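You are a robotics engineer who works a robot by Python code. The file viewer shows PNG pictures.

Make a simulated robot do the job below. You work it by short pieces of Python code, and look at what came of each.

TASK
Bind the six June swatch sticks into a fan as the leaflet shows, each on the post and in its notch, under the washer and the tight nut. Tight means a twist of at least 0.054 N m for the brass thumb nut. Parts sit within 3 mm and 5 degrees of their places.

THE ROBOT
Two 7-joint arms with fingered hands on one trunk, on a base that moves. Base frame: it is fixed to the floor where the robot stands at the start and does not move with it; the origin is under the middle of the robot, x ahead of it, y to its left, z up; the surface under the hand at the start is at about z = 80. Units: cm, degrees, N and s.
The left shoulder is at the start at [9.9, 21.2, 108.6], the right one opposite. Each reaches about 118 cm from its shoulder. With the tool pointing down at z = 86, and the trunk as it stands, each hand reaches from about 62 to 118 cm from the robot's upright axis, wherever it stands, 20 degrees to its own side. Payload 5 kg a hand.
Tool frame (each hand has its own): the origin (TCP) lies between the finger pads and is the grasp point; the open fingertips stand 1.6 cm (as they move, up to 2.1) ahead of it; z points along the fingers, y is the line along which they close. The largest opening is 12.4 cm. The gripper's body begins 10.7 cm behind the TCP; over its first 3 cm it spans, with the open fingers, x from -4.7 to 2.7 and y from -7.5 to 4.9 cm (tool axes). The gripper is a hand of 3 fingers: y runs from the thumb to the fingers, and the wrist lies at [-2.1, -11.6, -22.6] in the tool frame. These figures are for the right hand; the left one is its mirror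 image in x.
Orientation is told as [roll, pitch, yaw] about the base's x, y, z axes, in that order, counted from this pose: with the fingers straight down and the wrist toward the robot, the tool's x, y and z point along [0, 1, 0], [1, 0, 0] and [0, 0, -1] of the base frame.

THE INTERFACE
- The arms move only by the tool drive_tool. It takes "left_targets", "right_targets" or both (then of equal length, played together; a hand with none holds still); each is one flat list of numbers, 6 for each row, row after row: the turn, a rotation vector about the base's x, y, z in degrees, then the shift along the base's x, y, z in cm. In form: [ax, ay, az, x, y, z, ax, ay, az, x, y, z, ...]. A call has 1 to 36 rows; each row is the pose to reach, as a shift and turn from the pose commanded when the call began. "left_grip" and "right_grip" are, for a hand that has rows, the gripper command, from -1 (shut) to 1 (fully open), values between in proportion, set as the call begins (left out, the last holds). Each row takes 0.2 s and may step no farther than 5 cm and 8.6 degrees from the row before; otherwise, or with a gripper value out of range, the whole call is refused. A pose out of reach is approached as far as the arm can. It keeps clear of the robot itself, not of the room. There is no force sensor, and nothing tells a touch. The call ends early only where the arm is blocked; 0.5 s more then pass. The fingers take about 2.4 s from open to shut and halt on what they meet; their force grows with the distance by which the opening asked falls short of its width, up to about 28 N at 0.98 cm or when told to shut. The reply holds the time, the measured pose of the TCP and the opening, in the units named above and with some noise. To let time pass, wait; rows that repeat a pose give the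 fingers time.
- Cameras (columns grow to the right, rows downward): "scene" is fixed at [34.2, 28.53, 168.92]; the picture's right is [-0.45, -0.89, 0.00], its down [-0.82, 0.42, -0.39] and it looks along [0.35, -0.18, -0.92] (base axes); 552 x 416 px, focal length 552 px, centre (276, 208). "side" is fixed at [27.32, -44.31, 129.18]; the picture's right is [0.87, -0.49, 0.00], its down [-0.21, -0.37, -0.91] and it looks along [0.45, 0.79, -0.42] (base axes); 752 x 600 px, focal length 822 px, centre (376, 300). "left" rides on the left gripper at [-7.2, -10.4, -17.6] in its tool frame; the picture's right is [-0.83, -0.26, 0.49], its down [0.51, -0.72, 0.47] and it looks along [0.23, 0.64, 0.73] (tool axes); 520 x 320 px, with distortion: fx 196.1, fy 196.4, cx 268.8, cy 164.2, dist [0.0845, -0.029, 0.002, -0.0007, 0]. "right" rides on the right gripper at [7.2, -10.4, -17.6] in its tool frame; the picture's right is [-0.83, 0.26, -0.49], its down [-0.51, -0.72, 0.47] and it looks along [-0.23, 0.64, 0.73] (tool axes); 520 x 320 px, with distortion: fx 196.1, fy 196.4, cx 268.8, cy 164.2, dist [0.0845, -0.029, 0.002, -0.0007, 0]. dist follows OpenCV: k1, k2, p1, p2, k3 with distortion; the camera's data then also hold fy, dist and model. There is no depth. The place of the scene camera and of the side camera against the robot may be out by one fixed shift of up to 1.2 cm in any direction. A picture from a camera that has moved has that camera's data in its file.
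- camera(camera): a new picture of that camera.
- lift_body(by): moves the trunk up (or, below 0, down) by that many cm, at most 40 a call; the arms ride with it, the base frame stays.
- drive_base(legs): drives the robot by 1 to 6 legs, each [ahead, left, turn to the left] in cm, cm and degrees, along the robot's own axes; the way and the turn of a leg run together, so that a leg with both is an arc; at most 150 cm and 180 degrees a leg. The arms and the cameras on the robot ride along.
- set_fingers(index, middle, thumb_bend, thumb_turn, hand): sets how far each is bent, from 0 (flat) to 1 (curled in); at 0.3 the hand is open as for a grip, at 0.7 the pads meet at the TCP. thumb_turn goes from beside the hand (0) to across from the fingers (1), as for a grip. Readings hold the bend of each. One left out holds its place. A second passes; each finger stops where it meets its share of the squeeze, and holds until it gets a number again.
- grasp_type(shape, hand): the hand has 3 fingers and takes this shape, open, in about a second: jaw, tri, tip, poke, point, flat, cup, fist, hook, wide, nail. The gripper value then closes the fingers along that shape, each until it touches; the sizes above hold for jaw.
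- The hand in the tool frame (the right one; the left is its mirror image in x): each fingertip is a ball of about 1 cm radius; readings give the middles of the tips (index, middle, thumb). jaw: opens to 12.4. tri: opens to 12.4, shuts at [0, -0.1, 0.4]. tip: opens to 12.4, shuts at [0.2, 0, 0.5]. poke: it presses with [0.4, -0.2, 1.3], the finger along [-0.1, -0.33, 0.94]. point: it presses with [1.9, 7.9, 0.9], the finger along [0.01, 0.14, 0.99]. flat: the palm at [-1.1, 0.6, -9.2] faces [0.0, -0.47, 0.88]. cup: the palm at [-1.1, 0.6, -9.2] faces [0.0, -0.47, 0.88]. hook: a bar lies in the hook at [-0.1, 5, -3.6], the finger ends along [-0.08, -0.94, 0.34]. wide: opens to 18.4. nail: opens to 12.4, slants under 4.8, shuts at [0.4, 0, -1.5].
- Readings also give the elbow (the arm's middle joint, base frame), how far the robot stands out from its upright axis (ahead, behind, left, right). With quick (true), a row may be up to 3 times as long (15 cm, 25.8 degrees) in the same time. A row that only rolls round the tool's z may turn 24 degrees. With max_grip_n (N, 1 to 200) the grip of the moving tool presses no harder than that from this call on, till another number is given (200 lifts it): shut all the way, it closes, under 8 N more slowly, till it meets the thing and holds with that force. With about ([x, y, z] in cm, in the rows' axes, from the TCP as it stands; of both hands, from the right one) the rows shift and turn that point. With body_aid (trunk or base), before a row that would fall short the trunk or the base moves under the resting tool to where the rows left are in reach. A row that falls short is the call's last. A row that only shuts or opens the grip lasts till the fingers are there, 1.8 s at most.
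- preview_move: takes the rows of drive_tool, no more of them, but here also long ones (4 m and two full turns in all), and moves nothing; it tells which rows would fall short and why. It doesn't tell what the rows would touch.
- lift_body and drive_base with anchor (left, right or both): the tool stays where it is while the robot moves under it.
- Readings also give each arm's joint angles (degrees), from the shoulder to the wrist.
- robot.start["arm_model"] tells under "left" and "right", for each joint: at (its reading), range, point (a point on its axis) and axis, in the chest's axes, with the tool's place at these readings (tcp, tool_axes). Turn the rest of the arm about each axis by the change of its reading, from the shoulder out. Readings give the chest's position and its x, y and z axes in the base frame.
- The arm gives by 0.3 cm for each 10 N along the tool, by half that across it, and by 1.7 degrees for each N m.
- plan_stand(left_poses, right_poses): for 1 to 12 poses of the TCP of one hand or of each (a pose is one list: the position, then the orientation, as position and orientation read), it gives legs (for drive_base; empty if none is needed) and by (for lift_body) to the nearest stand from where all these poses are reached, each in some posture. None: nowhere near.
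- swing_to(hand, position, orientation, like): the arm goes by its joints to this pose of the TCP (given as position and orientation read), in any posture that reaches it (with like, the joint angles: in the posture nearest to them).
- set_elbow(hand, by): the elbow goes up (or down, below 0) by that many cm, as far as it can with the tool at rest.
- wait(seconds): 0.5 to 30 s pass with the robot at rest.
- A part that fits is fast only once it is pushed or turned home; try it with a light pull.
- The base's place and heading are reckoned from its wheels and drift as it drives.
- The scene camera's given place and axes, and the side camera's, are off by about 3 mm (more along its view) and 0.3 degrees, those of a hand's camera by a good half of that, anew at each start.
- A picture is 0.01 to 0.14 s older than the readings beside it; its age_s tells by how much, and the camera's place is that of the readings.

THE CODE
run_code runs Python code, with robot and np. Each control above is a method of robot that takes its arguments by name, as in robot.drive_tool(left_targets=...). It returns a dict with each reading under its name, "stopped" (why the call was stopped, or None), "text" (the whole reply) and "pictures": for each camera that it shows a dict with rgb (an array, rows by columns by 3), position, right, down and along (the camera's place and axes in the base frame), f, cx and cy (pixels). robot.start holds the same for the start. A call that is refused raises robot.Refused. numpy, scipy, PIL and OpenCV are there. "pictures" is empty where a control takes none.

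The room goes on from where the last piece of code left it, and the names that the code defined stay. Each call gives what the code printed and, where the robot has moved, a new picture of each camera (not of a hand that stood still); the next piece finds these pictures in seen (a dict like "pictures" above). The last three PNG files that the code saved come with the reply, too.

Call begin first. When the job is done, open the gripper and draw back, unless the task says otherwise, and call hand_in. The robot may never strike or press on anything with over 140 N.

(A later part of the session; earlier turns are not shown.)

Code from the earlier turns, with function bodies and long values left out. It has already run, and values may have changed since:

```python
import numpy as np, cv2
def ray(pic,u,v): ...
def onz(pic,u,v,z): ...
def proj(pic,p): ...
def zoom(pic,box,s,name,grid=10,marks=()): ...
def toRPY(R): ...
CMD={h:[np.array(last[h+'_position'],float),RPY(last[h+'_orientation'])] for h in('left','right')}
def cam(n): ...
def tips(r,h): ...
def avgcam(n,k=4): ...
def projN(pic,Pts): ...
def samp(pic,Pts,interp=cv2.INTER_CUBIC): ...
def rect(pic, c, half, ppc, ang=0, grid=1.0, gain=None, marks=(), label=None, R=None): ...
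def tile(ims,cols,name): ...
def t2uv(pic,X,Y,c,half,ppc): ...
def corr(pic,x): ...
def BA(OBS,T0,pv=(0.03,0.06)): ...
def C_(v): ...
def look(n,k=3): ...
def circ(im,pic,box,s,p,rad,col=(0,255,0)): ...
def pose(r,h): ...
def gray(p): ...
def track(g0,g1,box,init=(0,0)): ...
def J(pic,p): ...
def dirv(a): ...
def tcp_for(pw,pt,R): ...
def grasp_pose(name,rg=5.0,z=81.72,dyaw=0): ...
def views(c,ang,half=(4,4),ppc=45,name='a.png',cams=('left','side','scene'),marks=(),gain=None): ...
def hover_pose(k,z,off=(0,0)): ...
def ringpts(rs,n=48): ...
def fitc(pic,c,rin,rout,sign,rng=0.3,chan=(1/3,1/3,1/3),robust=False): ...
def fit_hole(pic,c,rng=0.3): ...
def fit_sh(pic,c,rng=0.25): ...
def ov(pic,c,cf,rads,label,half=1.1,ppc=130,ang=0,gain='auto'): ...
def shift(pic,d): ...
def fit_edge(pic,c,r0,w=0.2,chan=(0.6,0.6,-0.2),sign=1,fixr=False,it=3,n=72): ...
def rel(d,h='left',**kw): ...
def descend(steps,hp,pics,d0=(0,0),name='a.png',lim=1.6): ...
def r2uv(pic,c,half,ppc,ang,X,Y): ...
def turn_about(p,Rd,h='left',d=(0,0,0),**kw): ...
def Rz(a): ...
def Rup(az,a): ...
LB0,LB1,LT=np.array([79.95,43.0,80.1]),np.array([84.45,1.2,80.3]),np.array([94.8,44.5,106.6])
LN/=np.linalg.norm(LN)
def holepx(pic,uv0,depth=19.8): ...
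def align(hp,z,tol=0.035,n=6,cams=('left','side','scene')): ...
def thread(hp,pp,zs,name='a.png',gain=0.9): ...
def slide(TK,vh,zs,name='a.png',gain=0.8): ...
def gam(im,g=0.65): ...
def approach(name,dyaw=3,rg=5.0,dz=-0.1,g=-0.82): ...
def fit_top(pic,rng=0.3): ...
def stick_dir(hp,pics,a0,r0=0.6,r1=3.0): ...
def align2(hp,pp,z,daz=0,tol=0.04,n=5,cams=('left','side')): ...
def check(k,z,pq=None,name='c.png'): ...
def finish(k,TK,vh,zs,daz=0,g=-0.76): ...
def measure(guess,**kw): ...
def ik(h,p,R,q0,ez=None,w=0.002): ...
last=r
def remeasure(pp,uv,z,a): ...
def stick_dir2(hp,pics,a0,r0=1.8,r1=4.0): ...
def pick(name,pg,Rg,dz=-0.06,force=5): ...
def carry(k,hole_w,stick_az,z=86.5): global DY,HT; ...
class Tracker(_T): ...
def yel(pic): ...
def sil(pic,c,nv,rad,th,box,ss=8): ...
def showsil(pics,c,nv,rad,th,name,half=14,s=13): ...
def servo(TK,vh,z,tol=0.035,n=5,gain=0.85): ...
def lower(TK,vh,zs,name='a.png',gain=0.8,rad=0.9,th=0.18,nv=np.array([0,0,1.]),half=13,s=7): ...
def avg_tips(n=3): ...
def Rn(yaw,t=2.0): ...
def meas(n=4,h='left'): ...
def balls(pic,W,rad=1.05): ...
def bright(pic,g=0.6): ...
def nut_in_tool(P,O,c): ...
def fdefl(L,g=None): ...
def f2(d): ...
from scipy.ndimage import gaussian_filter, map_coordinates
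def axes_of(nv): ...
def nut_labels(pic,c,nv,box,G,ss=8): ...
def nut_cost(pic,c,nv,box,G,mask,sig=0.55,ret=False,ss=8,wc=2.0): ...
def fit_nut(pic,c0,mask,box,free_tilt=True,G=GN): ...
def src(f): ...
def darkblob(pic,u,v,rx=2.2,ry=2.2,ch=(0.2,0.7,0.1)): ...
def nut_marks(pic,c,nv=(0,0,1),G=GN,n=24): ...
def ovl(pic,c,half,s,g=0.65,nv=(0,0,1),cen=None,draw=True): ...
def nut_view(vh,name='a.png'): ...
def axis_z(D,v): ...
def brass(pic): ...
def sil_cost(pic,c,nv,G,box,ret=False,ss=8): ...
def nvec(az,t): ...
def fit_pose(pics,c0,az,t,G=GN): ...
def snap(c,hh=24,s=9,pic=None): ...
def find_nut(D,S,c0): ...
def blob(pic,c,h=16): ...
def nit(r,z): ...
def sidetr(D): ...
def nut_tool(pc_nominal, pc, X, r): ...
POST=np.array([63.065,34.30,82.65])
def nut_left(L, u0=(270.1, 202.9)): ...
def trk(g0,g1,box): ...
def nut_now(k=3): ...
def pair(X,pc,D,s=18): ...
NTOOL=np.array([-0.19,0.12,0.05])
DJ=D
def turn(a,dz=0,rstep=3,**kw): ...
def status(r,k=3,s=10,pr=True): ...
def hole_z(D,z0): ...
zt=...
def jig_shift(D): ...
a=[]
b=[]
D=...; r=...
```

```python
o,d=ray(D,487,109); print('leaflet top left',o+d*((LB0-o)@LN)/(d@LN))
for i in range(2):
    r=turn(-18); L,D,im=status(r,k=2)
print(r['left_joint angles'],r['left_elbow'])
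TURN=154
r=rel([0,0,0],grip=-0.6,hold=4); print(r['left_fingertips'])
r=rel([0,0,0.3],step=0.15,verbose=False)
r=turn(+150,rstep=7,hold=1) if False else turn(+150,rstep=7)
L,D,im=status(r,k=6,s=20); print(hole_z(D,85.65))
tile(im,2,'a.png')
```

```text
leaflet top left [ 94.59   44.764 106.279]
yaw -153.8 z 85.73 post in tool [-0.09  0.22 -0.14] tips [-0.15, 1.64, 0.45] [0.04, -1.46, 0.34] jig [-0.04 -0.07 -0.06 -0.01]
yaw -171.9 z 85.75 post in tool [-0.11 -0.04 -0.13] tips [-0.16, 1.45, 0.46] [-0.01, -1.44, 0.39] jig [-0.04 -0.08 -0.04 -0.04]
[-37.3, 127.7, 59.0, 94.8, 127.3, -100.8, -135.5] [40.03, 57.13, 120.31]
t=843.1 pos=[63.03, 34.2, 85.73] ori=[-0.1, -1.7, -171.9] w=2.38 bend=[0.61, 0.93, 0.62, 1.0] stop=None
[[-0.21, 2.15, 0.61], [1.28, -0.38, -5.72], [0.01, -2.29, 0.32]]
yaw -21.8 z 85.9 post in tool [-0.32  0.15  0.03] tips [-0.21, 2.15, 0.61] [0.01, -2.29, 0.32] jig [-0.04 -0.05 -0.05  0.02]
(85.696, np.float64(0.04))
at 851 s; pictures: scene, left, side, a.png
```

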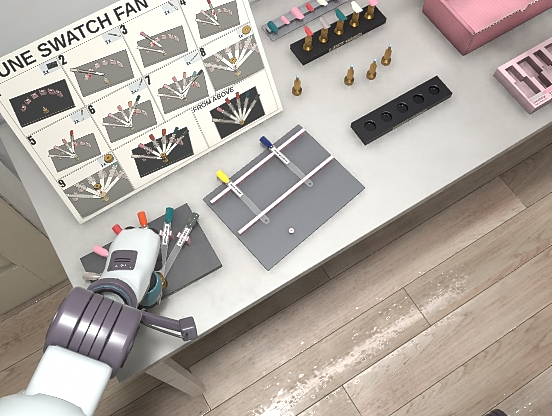

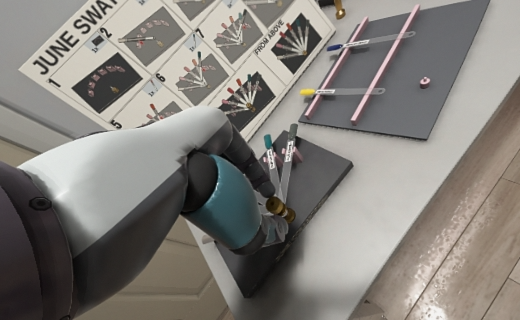

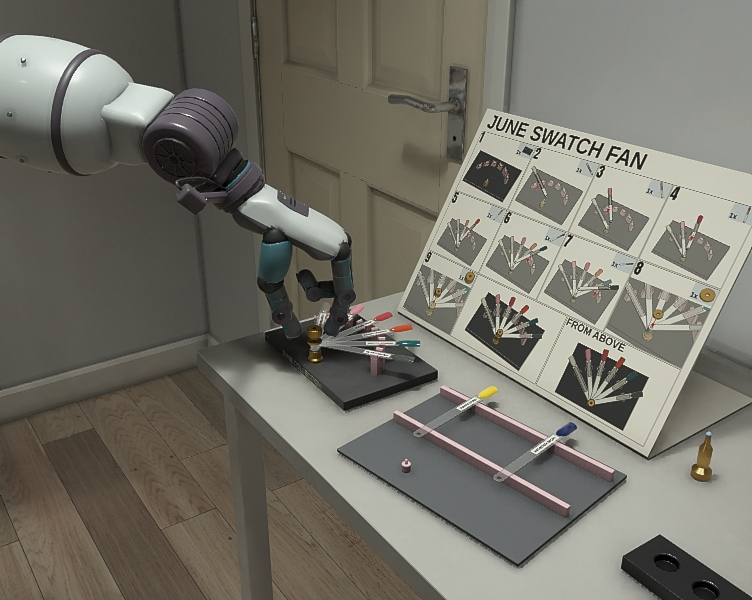

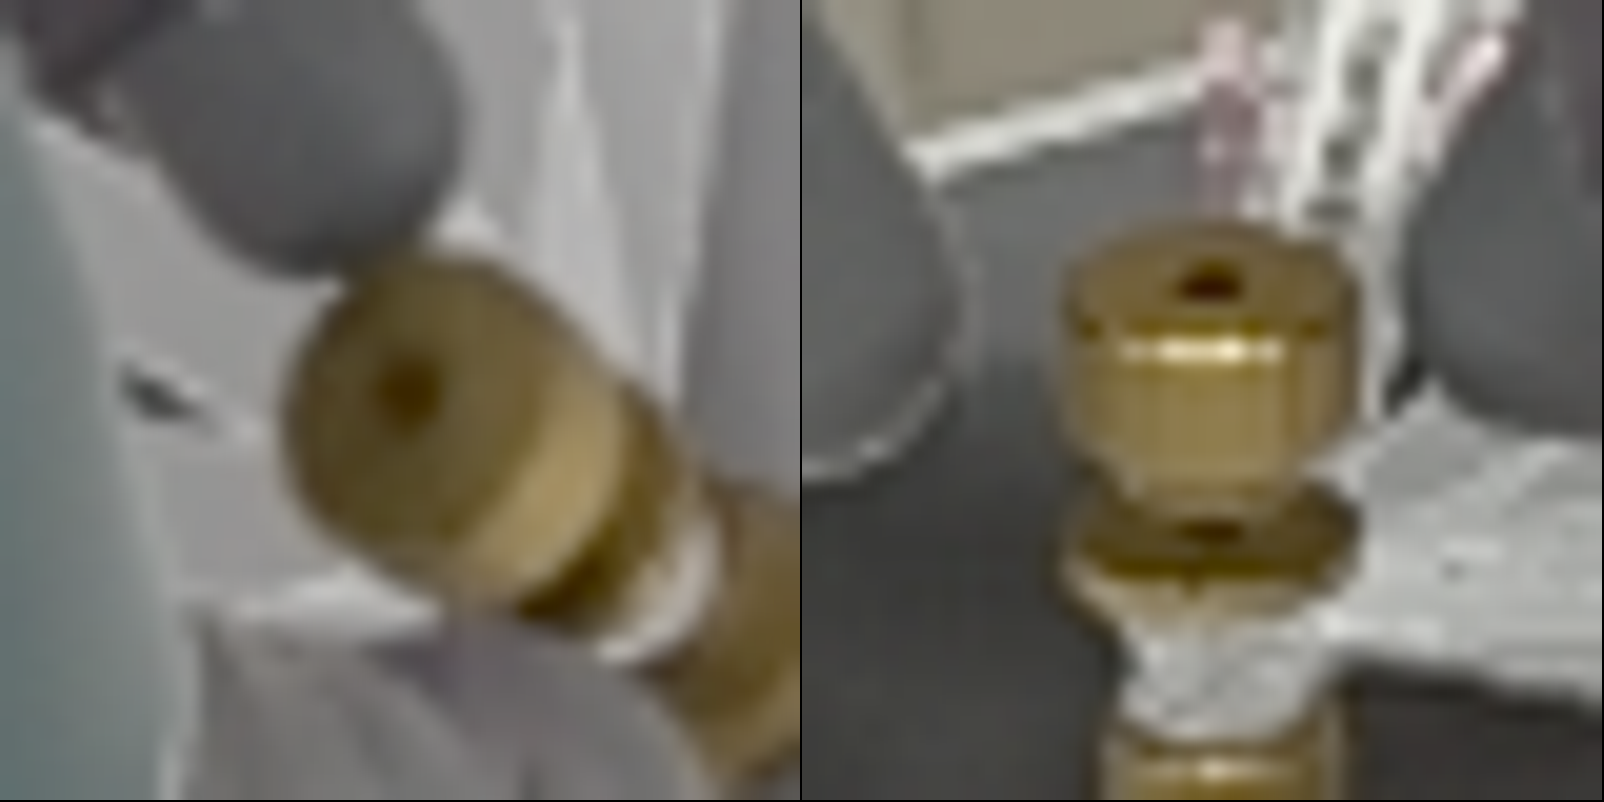

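```python
from scipy.optimize import fsolve
def left_xy(L,r,ztop):
    P=np.array(r['left_position']); O=r['left_orientation']
    u=proj(L,np.r_[POST[:2],ztop]); im=gaussian_filter(np.asarray(L['rgb'],float)[...,1],0.8)
    a=darkblob(L,u[0],u[1],ry=2.0); a=darkblob(L,a[0],a[1],ry=2.0)
    w=onz(L,a[0],a[1],ztop); return nut_in_tool(P,O,w),a[:2]
GOAL=np.array([-0.21,0.08])
def to_start(yaw0,ztop,depth=0.42):
    # open hand: swing to the start yaw, measure the nut, centre, sink to the grip height
    yaw=toRPY(CMD['left'][1])[2]
    if yaw0+8-yaw>1: turn(yaw0+8-yaw,rstep=7)
    yaw=toRPY(CMD['left'][1])[2]
    zc=max(ztop-depth+0.44,85.5)-0.06
    r=turn(yaw0-yaw,dz=zc-CMD['left'][0][2],rstep=3)
    for i in range(3):
        L=look('left',2); t,a=left_xy(L,r,ztop); e=t[:2]-GOAL
        print('  nut in tool',t.round(2),a,'z',r['left_position'][2])
        if np.linalg.norm(e)<0.08 or i==2: break
        d=CMD['left'][1]@np.r_[np.clip(0.7*e,-0.15,0.15),0]; d[2]=0; r=rel(d,step=0.1,verbose=False)
    return r
def stroke(ztop,yaw0=0,yaw1=-172,segs=2,force=5,rstep=5):
    global TURN
    to_start(yaw0,ztop)
    r=rel([0,0,0],grip=-1,hold=7,max_grip_n=force,verbose=False); print('  grip',r['left_fingertips'][0],r['left_fingertips'][2])
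    for i in range(segs):
        da_=(yaw1-yaw0)/segs; r=turn(da_,dz=0.07*da_/360,rstep=rstep); TURN-=da_
        L,D,im=status(r,k=2)
        if np.nanmax(np.abs(jig_shift(D)))>0.7: print('JIG MOVED'); return r,False
    r=rel([0,0,0],grip=-0.6,hold=3,verbose=False)
    rel([0,0,0.25],step=0.25,verbose=False)
    return r,True
def back_and_measure(ztop,yaw=-22):
    r=turn(yaw-toRPY(CMD['left'][1])[2],rstep=7.5); L,D,im=status(r,k=6,s=12,pr=False); z,du=hole_z(D,ztop-0.03)
    print('TURN',TURN,'nut top',z,du,'jig',jig_shift(D),'t',r['t']); return z,im
zt=85.696
r,ok=stroke(zt)
if ok: zt,im=back_and_measure(zt); tile(im,2,'a.png')
```

```text
nut in tool [-0.18  0.18  0.2 ] [270.88 203.41] z 85.89
  nut in tool [-0.39  0.05 -0.02] [271.12 203.35] z 85.68
  nut in tool [-0.18  0.29  0.11] [269.12 203.21] z 85.8
  grip [-0.18, 1.58, 0.67] [-0.07, -1.71, 0.4]
yaw -86.1 z 85.73 post in tool [-0.18  0.09 -0.15] tips [-0.21, 1.52, 0.61] [-0.03, -1.84, 0.44] jig [-0.05 -0.06 -0.08  0.02]
yaw -172.0 z 85.69 post in tool [-0.18  0.07 -0.19] tips [-0.16, 1.53, 0.61] [-0.15, -1.65, 0.26] jig [-0.14 -0.15 -0.11 -0.07]
TURN 326.0 nut top 85.673 -0.1 jig [-0.13 -0.13 -0.13 -0.03] t 878.2
at 880 s; pictures: scene, side, a.png
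```

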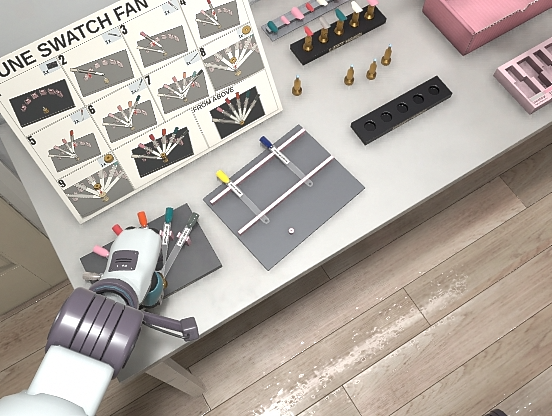

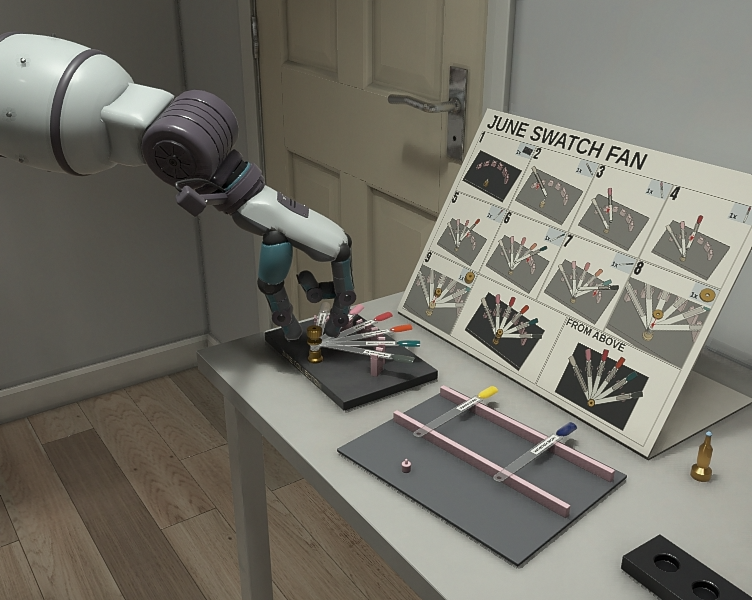

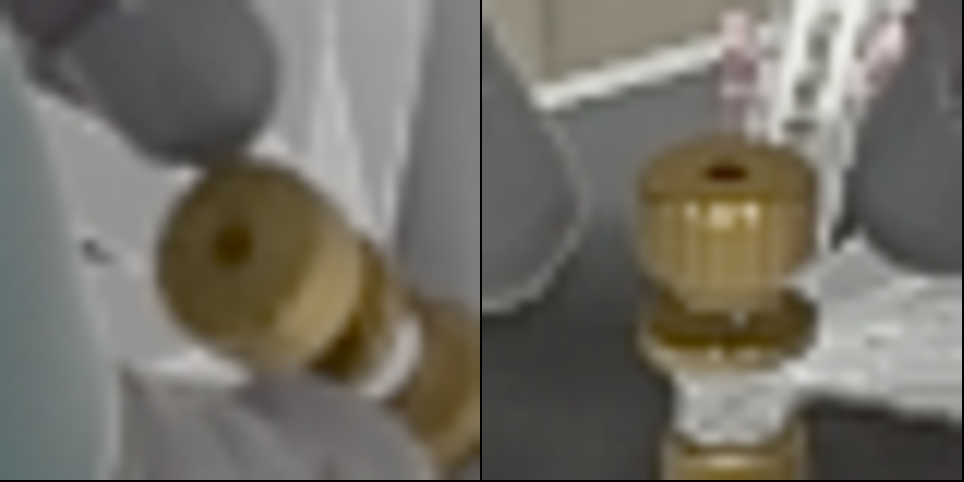

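```python
print('pivot',CMD['left'][0]+CMD['left'][1]@NTOOL)
def to_start(yaw0,ztop,depth=0.42):
    yaw=toRPY(CMD['left'][1])[2]
    if yaw0+8-yaw>1: turn(yaw0+8-yaw,rstep=7)
    yaw=toRPY(CMD['left'][1])[2]
    zc=max(ztop-depth+0.44,85.5)-0.06
    r=turn(yaw0-yaw,dz=zc-CMD['left'][0][2],rstep=3)
    L=look('left',2); t,a=left_xy(L,r,ztop); print('  nut in tool',t.round(2),a,'z',r['left_position'][2])
    if abs(a[0]-270.3)>2.2 or abs(a[1]-203.2)>2.0: raise RuntimeError('off centre')
    return r
out=[]
for i in range(3):
    r,ok=stroke(zt)
    if not ok: break
    zt,im=back_and_measure(zt); out.append(im[1])
tile(out,3,'a.png')
```

```text
pivot [63.067 34.392 85.826]
  nut in tool [-0.29  0.11  0.11] [269.38 203.9 ] z 85.78
  grip [-0.12, 1.43, 0.66] [-0.06, -1.82, 0.34]
yaw -85.9 z 85.65 post in tool [-0.08  0.03 -0.23] tips [-0.12, 1.43, 0.66] [-0.09, -1.81, 0.37] jig [-0.63 -0.08 -0.51  0.04]
yaw -171.7 z 85.68 post in tool [-0.21 -0.04 -0.2 ] tips [-0.19, 1.6, 0.64] [-0.11, -1.67, 0.38] jig [-0.63 -0.07 -0.49  0.01]
TURN 498.0 nut top 85.636 -0.21 jig [-0.61 -0.09 -0.52  0.03] t 904.3
  nut in tool [-0.21  0.13  0.14] [269.77 204.2 ] z 85.77
  grip [-0.21, 1.53, 0.49] [0.0, -1.64, 0.39]
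yaw -86.1 z 85.72 post in tool [-0.17  0.09 -0.16] tips [-0.32, 1.6, 0.51] [-0.12, -1.68, 0.47] jig [-0.6  -0.06 -0.52  0.04]
yaw -172.0 z 85.65 post in tool [-0.16  0.08 -0.23] tips [-0.37, 1.67, 0.52] [0.0, -1.72, 0.32] jig [-0.59 -0.07 -0.48  0.02]
TURN 670.0 nut top 85.599 -0.36 jig [-0.61 -0.08 -0.51  0.03] t 928.4
  nut in tool [-0.1   0.13  0.14] [269.43 204.01] z 85.74
  grip [-0.32, 1.68, 0.48] [-0.04, -1.71, 0.27]
yaw -86.2 z 85.71 post in tool [-0.09  0.06 -0.17] tips [-0.28, 1.62, 0.44] [-0.03, -1.81, 0.26] jig [-0.62 -0.08 -0.52  0.02]
yaw -172.1 z 85.64 post in tool [-0.23  0.03 -0.24] tips [-0.27, 1.71, 0.63] [-0.15, -1.64, 0.27] jig [-0.62 -0.09 -0.47  0.01]
TURN 842.0 nut top 85.571 -0.41 jig [-0.63 -0.06 -0.49  0.04] t 953.0
at 955 s; pictures: scene, side, a.png
```

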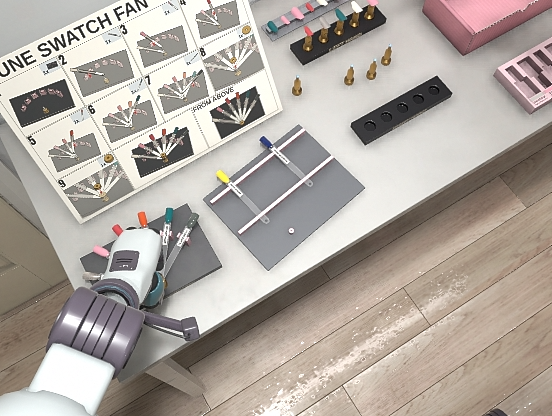

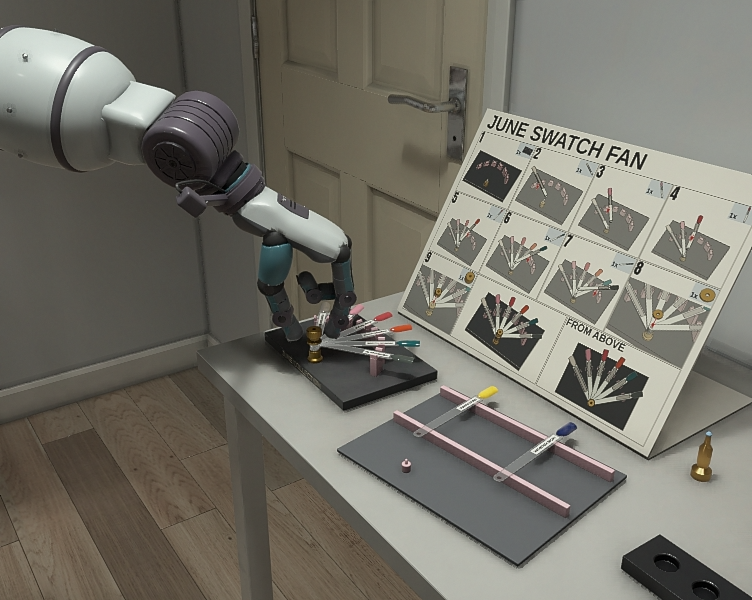

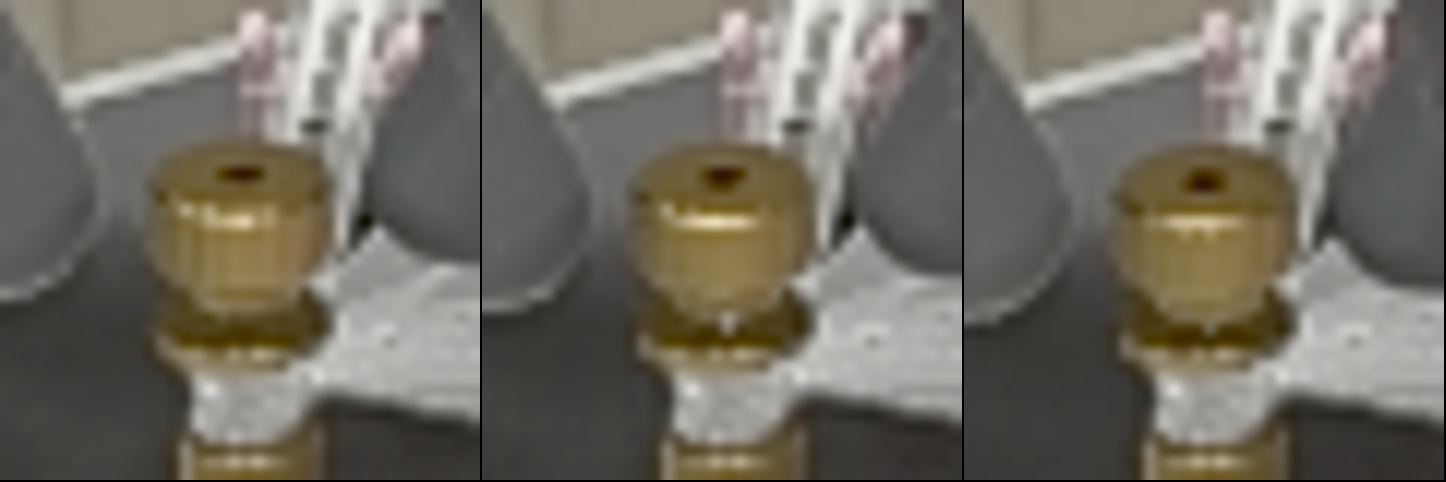

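```python
POST=POST+np.array([-0.055,0.035,0]); DJ=look('side',6); SJ0=look('scene',3)
def stroke(ztop,yaw0=0,yaw1=-172,segs=2,force=5,rstep=5,lim=0.9):
    global TURN,DJ
    to_start(yaw0,ztop)
    r=rel([0,0,0],grip=-1,hold=7,max_grip_n=force,verbose=False); print('  grip',r['left_fingertips'][0],r['left_fingertips'][2])
    log=[]
    for i in range(segs):
        da_=(yaw1-yaw0)/segs; r=turn(da_,dz=0.07*da_/360,rstep=rstep); TURN-=da_
        js=jig_shift(look('side',1)); ft=r['left_fingertips']
        log.append((round(r['left_orientation'][2]),round(ft[0][0]-ft[2][0],2),round(ft[0][1]-ft[2][1],2),js.tolist()))
        if not np.nanmax(np.abs(js))<lim or abs(ft[0][0]-ft[2][0]+0.15)>0.45:
            for l in log[-4:]: print('   ',l[:3],np.round(l[3],2))
            print('JIG MOVED OR FINGERS LOADED'); return r,False
    print('   dx',[l[1] for l in log],'jig',np.round(log[-1][3],2))
    r=rel([0,0,0],grip=-0.6,hold=3,verbose=False)
    rel([0,0,0.25],step=0.25,verbose=False)
    return r,True
out=[]
for i in range(2):
    r,ok=stroke(zt,segs=8)
    if not ok: break
    zt,im=back_and_measure(zt); out.append(im[1])
if out: tile(out,len(out),'a.png')
```

```text
nut in tool [-0.21 -0.13  0.05] [269.35 204.8 ] z 85.63
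  grip [-0.3, 1.48, 0.59] [0.01, -1.86, 0.43]
   dx [-0.23, -0.27, -0.22, -0.1, -0.14, -0.23, -0.23, -0.22] jig [ 0.01 -0.04  0.02 -0.03]
TURN 1014.0 nut top 85.524 0.29 jig [ 0.02 -0.06 -0.    0.02] t 985.4
  nut in tool [-0.03 -0.03  0.08] [269.88 204.95] z 85.61
  grip [-0.36, 1.61, 0.47] [-0.01, -1.79, 0.32]
   dx [-0.35, -0.35, -0.25, -0.25, -0.23, -0.33, -0.31, -0.3] jig [ 0.04 -0.05  0.02 -0.01]
TURN 1186.0 nut top 85.507 0.37 jig [ 0.05 -0.06  0.    0.01] t 1014.3
at 1016 s; pictures: scene, side, a.png
```

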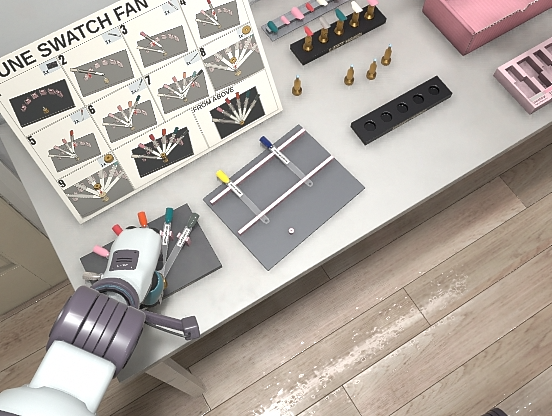

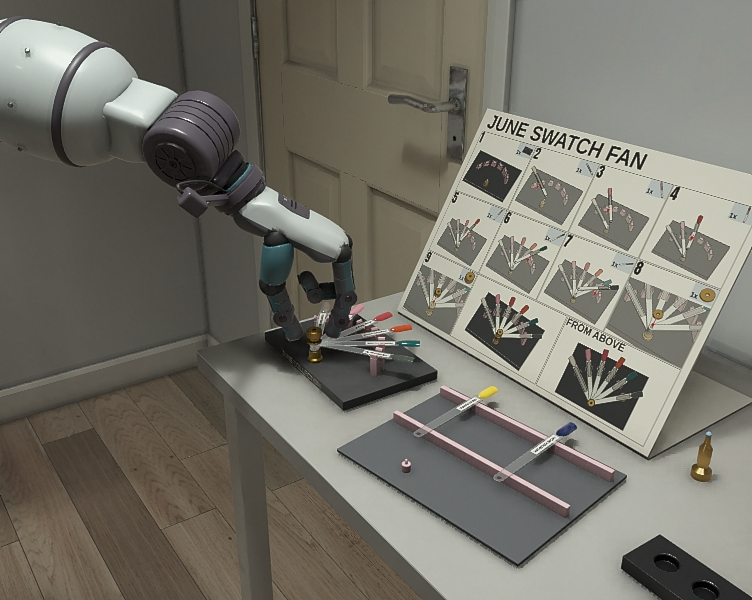

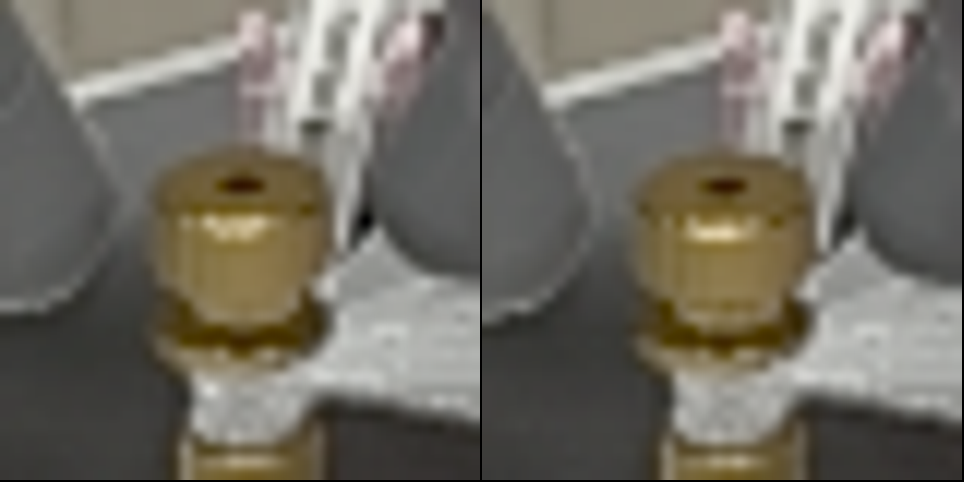

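```python
def to_start(yaw0,ztop,depth=0.42,zmin=85.56):
    yaw=toRPY(CMD['left'][1])[2]
    if yaw0+8-yaw>1: turn(yaw0+8-yaw,rstep=7)
    yaw=toRPY(CMD['left'][1])[2]
    zc=max(ztop-depth+0.44,zmin)-0.06
    r=turn(yaw0-yaw,dz=zc-CMD['left'][0][2],rstep=3)
    L=look('left',2); t,a=left_xy(L,r,ztop); print('  nut in tool',t.round(2),a,'z',r['left_position'][2])
    if abs(t[0]+0.2)>0.3 or abs(t[1]-0.05)>0.3: raise RuntimeError('off centre')
    return r
out=[]
for i in range(2):
    r,ok=stroke(zt,segs=12)
    if not ok: break
    zt,im=back_and_measure(zt); out.append(im[1])
if out: tile(out,len(out),'a.png')
```

```text
nut in tool [-0.11  0.03  0.14] [269.19 204.91] z 85.65
  grip [-0.19, 1.57, 0.62] [0.0, -1.68, 0.41]
   dx [-0.19, -0.19, -0.12, 0.02, -0.3, -0.2, -0.2, -0.11, -0.11, -0.11, -0.24, -0.26] jig [ 0.03 -0.06  0.04 -0.06]
TURN 1357.999999999999 nut top 85.459 0.28 jig [ 0.   -0.05  0.03 -0.01] t 1047.3
  nut in tool [-0.07  0.09  0.15] [269.44 205.03] z 85.61
  grip [-0.24, 1.53, 0.56] [-0.04, -1.8, 0.27]
   dx [-0.2, -0.07, -0.3, -0.2, -0.2, -0.15, -0.32, -0.2, -0.27, -0.27, -0.13, -0.13] jig [-0.66 -0.21 -0.41  0.07]
TURN 1529.9999999999982 nut top 85.467 -0.04 jig [-0.66 -0.21 -0.43  0.11] t 1079.2
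at 1081 s; pictures: scene, side, a.png
```

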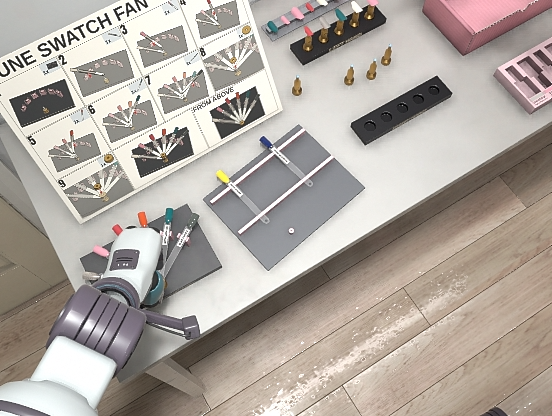

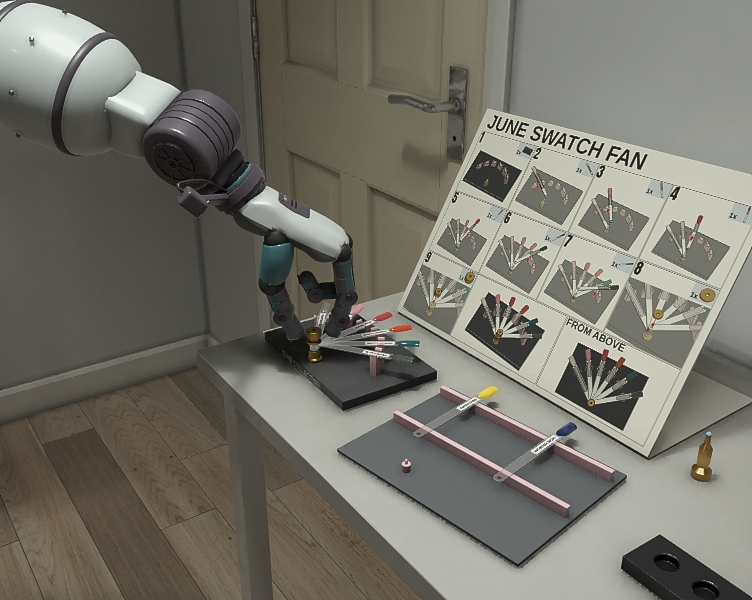

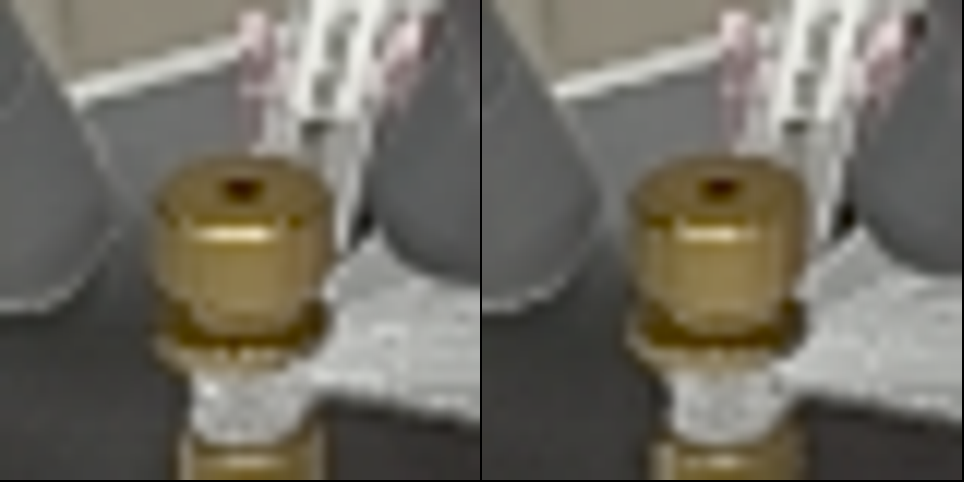

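```python
POST=POST+np.array([0.0,0.06,0]); DJ=look('side',6); zt=85.44
print(last['left_joint angles'],last['left_elbow'])
r,ok=stroke(zt,segs=17)
if ok:
    zt,im=back_and_measure(zt); tile(im,2,'a.png')
```

```text
[7.5, 107.5, 14.9, 127.3, 71.6, -35.5, 35.6] [19.62, 66.31, 122.78]
  nut in tool [-0.09 -0.09  0.32] [270.22 205.3 ] z 85.76
  grip [-0.28, 1.6, 0.5] [0.04, -1.8, 0.28]
   dx [-0.33, -0.14, -0.14, -0.14, -0.19, -0.19, -0.19, -0.1, -0.18, -0.18, -0.17, -0.17, -0.3, -0.3, -0.28, -0.08, -0.17] jig [ 0.01 -0.05  0.02 -0.04]
TURN 1701.9999999999964 nut top 85.445 0.2 jig [ 0.01 -0.05 -0.02  0.01] t 1120.1
at 1122 s; pictures: scene, side, a.png
```

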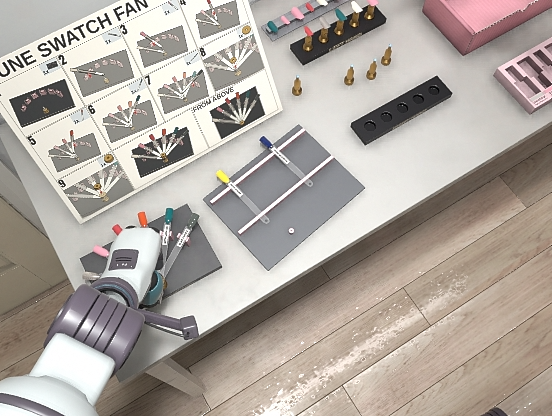

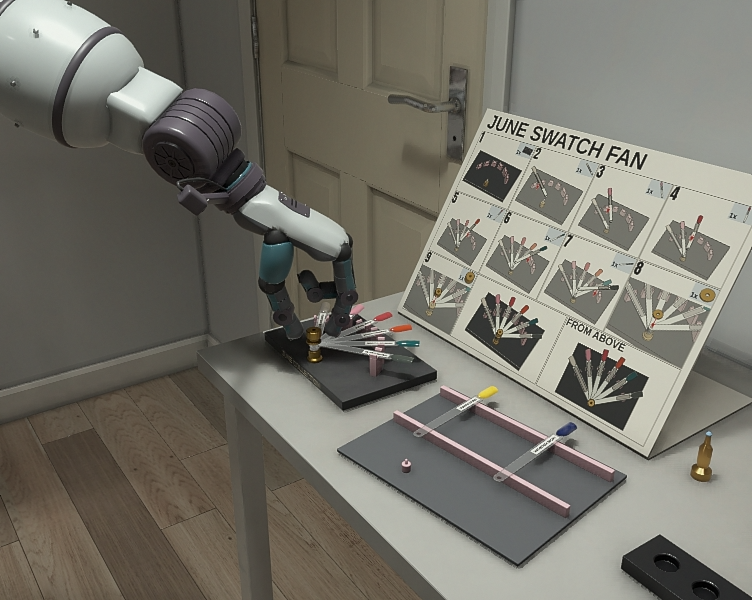

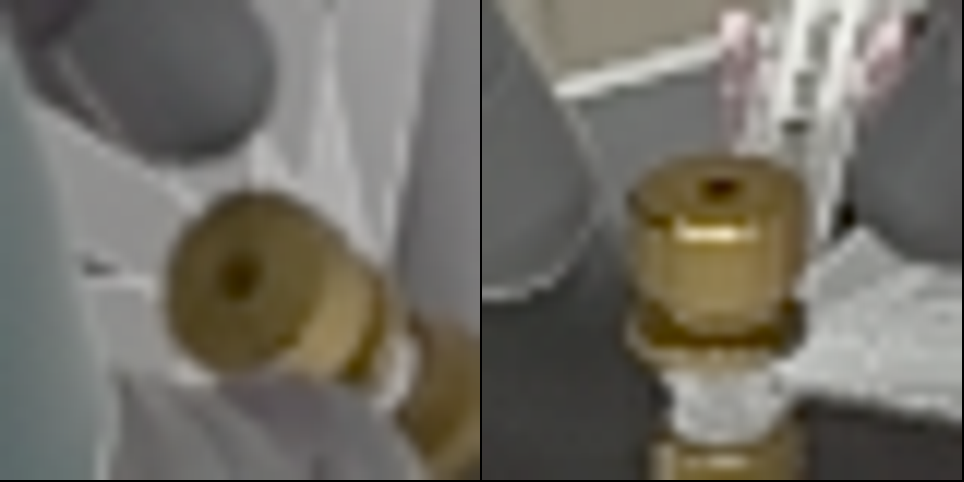

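```python
Dn=look('side',10)
print(track(gray(DJ),gray(Dn),(306,325,321,340)),track(gray(DJ),gray(Dn),(306,340,321,347)),track(gray(DJ),gray(Dn),(305,349,322,364)))
bx=(300,322,328,350)
A=np.asarray(DJ['rgb'],float);B=np.asarray(Dn['rgb'],float)
df=dict(Dn); df['rgb']=np.clip(128+4*(B-A),0,255).astype(np.uint8)
tile([zoom(bright(DJ,0.6),bx,18,None,grid=0),zoom(bright(Dn,0.6),bx,18,None,grid=0),zoom(df,bx,18,None,grid=0)],3,'a.png')
```

```text
[-0.253 -0.21 ] [-0.214 -0.059] [-0.062 -0.052]
at 1125 s; pictures: a.png
```

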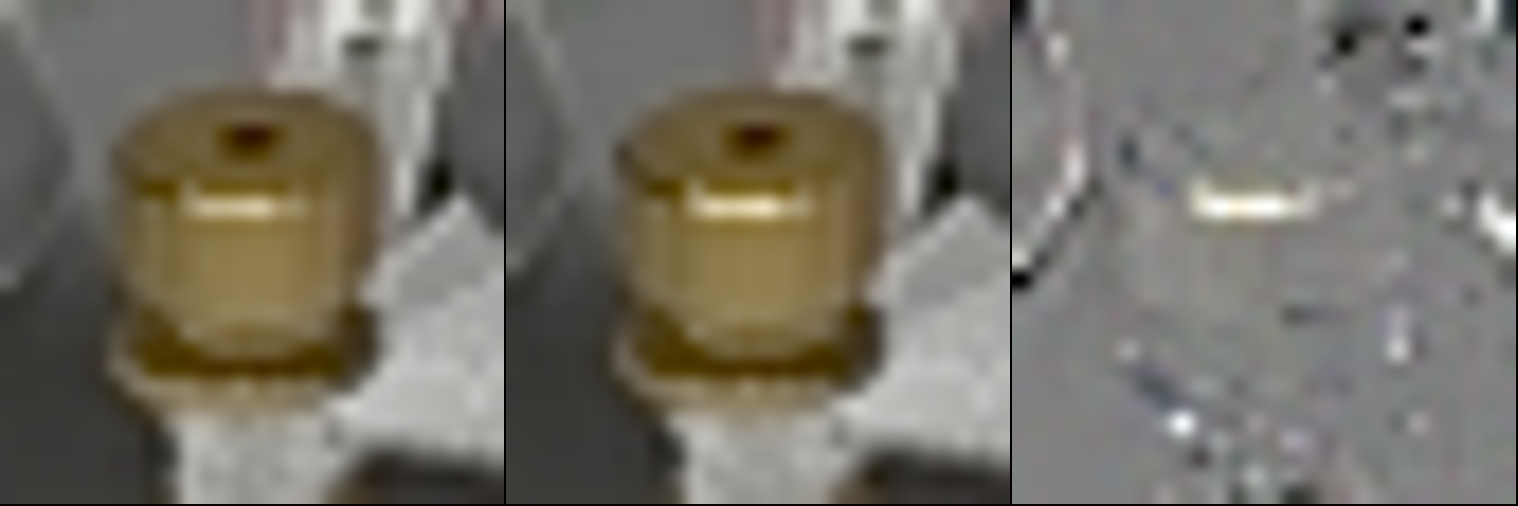

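```python
zt=85.44; DJ=Dn
FB={'thumb':(264,210,282,230),'index':(255,178,270,191)}
def tighten(force,yaw0=5,n=10,da=-4,lim=0.9,zmin=85.5):
    to_start(yaw0,zt,zmin=zmin)
    r=rel([0,0,0],grip=-1,hold=7,max_grip_n=force,verbose=False); r=robot.wait(seconds=0.5)
    print('grip',r['left_fingertips'][0],r['left_fingertips'][2],r['left_position'])
    L0=look('left',3); D0=look('side',3); Ls=[L0]; Ds=[D0]
    for i in range(n):
        r=turn(da,rstep=2); L=look('left',2); D=look('side',3); Ls.append(L); Ds.append(D); js=jig_shift(D)
        print(r['left_orientation'][2],r['left_fingertips'][0],r['left_fingertips'][2],'th',trk(gray(L0),gray(L),FB['thumb']).round(2),'ix',trk(gray(L0),gray(L),FB['index']).round(2),'jig',js)
        if not np.nanmax(np.abs(js))<lim: break
    return Ls,Ds
Ls,Ds=tighten(10)
k=[0,len(Ls)//3,2*len(Ls)//3,-1]
tile([zoom(bright(Ls[i]),(252,184,292,224),9,None,grid=0) for i in k]+[zoom(bright(Ds[i],0.6),(294,314,334,354),9,None,grid=0) for i in k],4,'a.png')
```

```text
nut in tool [0.04 0.14 0.34] [268.99 205.06] z 85.78
grip [-0.24, 1.72, 0.53] [0.05, -1.62, 0.32] [62.97, 34.32, 85.77]
1.3 [-0.24, 1.72, 0.53] [0.05, -1.62, 0.32] th [-0.02  0.06] ix [-0.31 -0.1 ] jig [ 0.02 -0.03 -0.02  0.02]
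-2.8 [-0.34, 1.58, 0.49] [-0.05, -1.76, 0.29] th [0.09 0.12] ix [-0.25 -0.09] jig [-0.01 -0.03 -0.02  0.02]
-6.7 [-0.3, 1.44, 0.56] [-0.14, -1.77, 0.33] th [ 0.12 -0.35] ix [0.29 0.39] jig [ 0.02 -0.03 -0.02  0.02]
-10.9 [-0.3, 1.44, 0.56] [-0.13, -1.77, 0.27] th [ 0.4  -0.62] ix [0.91 0.37] jig [ 0.03 -0.03 -0.03  0.  ]
-15.0 [-0.3, 1.44, 0.56] [-0.13, -1.77, 0.27] th [-0.2  -0.77] ix [0.81 0.28] jig [ 0.01 -0.01 -0.05  0.01]
-18.6 [-0.32, 1.6, 0.52] [0.12, -1.85, 0.34] th [-0.84 -0.42] ix [ 0.43 -0.26] jig [ 0.01 -0.02 -0.04  0.02]
-22.9 [-0.32, 1.6, 0.52] [0.07, -1.67, 0.37] th [-0.56 -1.38] ix [0.3  0.08] jig [ 0.   -0.03 -0.03  0.02]
-26.7 [-0.32, 1.6, 0.52] [-0.06, -1.74, 0.45] th [-0.39 -1.62] ix [0.35 0.03] jig [ 0.02 -0.02 -0.05  0.02]
-30.6 [-0.32, 1.6, 0.52] [-0.11, -1.78, 0.42] th [-0.05 -1.68] ix [0.35 0.29] jig [ 0.02 -0.03 -0.04  0.01]
-35.0 [-0.32, 1.48, 0.44] [-0.1, -1.71, 0.29] th [-0.5  -1.59] ix [1.3 0.7] jig [ 0.02 -0.02 -0.03  0.02]
at 1156 s; pictures: scene, left, side, a.png
```

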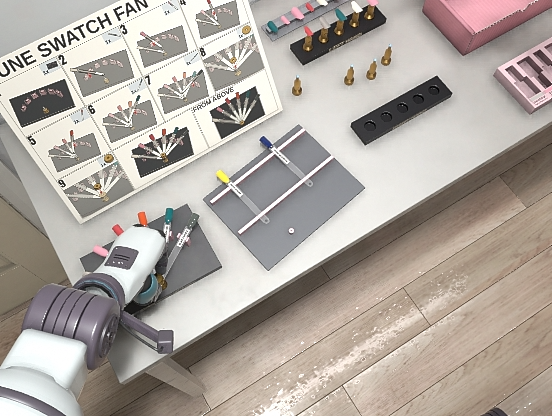

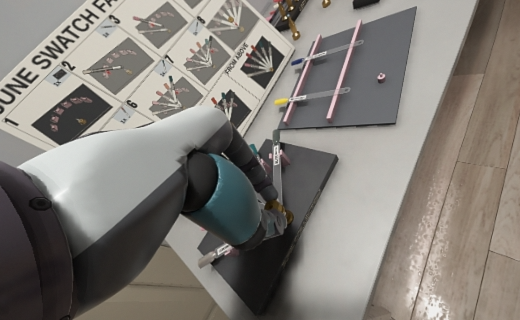

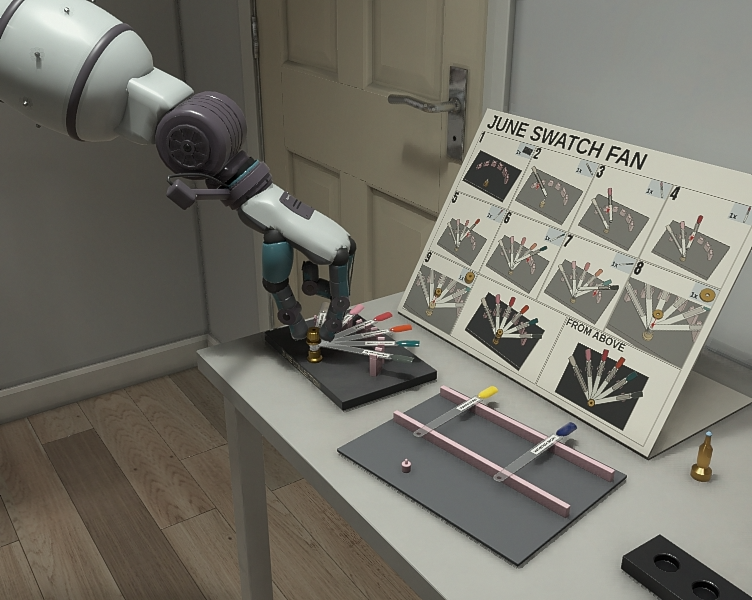

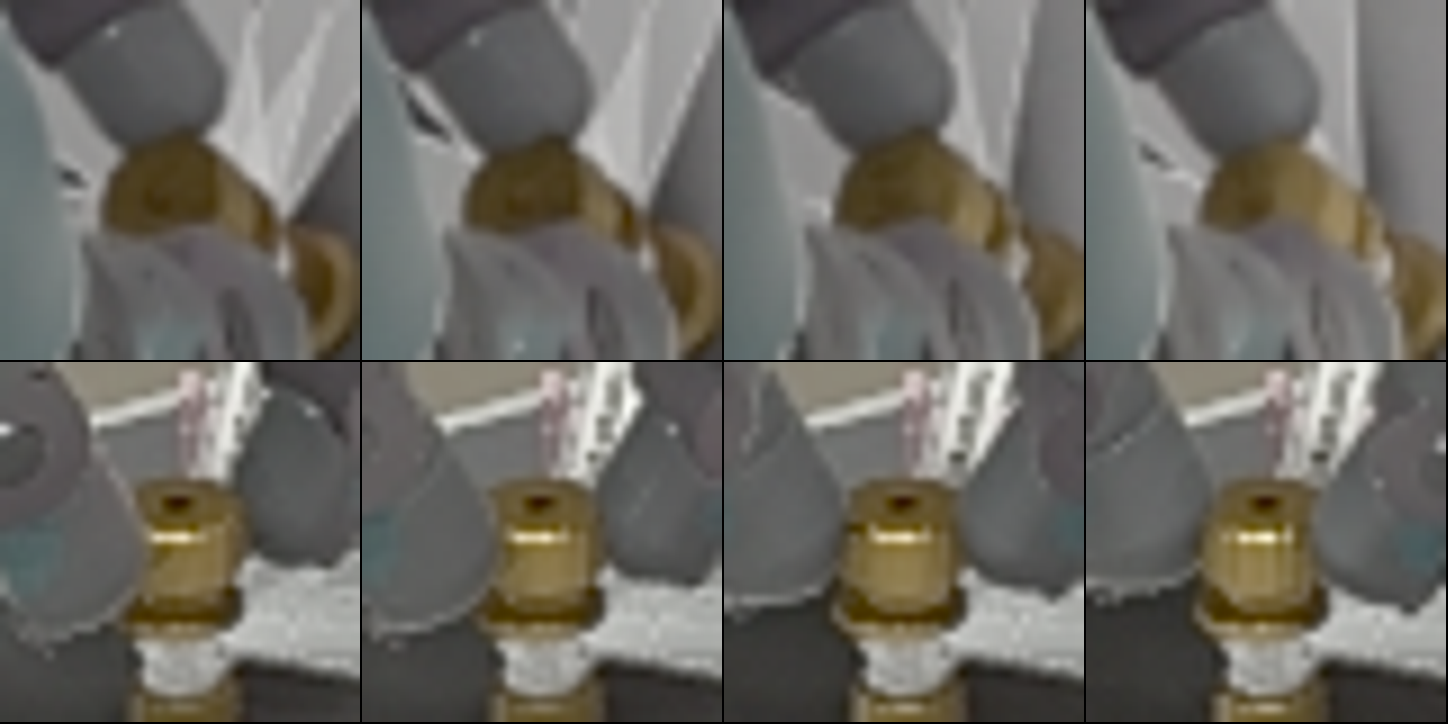

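```python
ims=[zoom(bright(D,0.6),(305,325,322,343),12,None,grid=0) for D in Ds]
while len(ims)%6: ims.append(ims[-1]*0)
tile(ims,6,'a.png')
for D in Ds:
    g=np.asarray(D['rgb'],float)[334:339,307:320,:2].mean((0,2)); hp=g[1:-1]-(g[:-2]+g[2:])/2
    print(np.round(hp,1), round(axis_z(D,darkblob(D,313.2,329.3,ry=1.8)[1]),3))
print(CMD['left'][0],last['left_position'],last['left_joint angles'])
```

```text
[-2.5 -0.1  1.6 -1.3 -2.1  2.4  0.9  1.8  0.7 -2.5 12. ] 85.439
[  4.9   3.2 -10.6   2.3   1.8  -0.2   2.3   1.8   0.   -3.   12.8] 85.441
[ 2.   4.6 -9.3  4.4 -0.6  1.2  2.   1.7  0.5 -4.  14.6] 85.44
[-1.7  1.5 -5.   4.  -0.8  2.4  1.5  1.8  0.8 -3.8 14.7] 85.441
[ 4.  -0.9 -3.8  3.5  0.1  2.   1.   1.9  1.2 -4.4 14.4] 85.441
[ 5.5 -5.2 -0.8  5.  -0.9  1.6  1.   2.2  1.1 -3.7 11.8] 85.441
[ 5.3 -2.5  1.2  3.2 -1.   1.6  1.4  2.5  0.8 -4.9 12.9] 85.441
[ 6.  -2.7  0.2  4.3 -1.6  1.9  1.8  2.5 -0.3 -3.2 10.1] 85.44
[ 7.  -2.2 -0.4  4.  -0.5  1.2  2.2  2.4 -0.7 -2.7  8.6] 85.441
[ 7.5 -2.  -0.1  3.7 -0.7  1.4  3.   0.5  0.8 -2.9  6.9] 85.439
[  2.7   8.4 -10.5  10.2  -1.   -4.2  13.  -12.1  12.9 -11.4   7.8] 85.44
[63.076 34.617 85.44 ] [63.12, 34.47, 85.86] [9.1, 112.7, 9.1, 123.2, 93.7, -25.5, 6.7]
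at 1156 s; pictures: a.png
```

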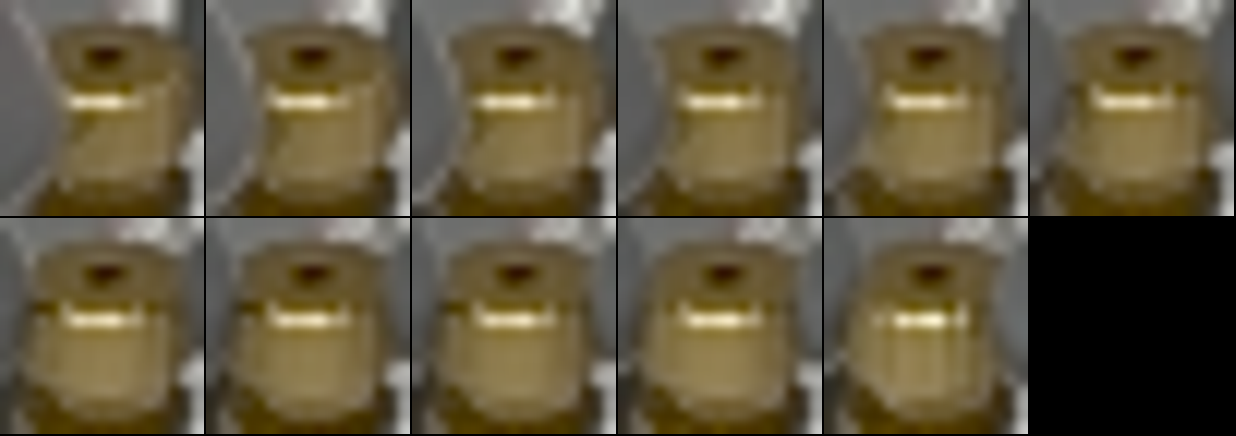

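```python
r=rel([0,0,0],grip=-0.6,hold=3,verbose=False)
rel([0,0,0.6],step=0.25,verbose=False)
r=robot.set_elbow(hand='left',by=-11); print(r['stopped'],r['left_elbow'],r['left_joint angles'],r['left_position'],CMD['left'][0])
r=turn(60,rstep=6); r=turn(-8,rstep=3)
r=rel([0,0,85.5-CMD['left'][0][2]],step=0.2,hold=1); print(CMD['left'][0])
L=look('left',3); D=look('side',4); print(left_xy(L,r,zt),jig_shift(D))
tile([zoom(bright(L),(250,180,298,228),12,None,grid=0),zoom(bright(D,0.6),(290,310,338,358),12,None,grid=0)],2,'a.png')
```

```text
None [18.04, 67.84, 116.13] [-11.3, 99.2, 38.9, 123.2, 87.3, -41.7, 6.3] [63.04, 34.38, 86.24] [63.076 34.617 86.04 ]
t=1167.8 pos=[62.89, 34.32, 85.71] ori=[0.1, -1.8, 17.1] w=2.43 bend=[0.61, 0.93, 0.62, 1.0] stop=None
[62.895 34.538 85.5  ]
(array([0.015, 0.033, 0.271]), array([269.84, 205.57])) [ 0.02 -0.04 -0.03  0.01]
at 1169 s; pictures: scene, left, side, a.png
```

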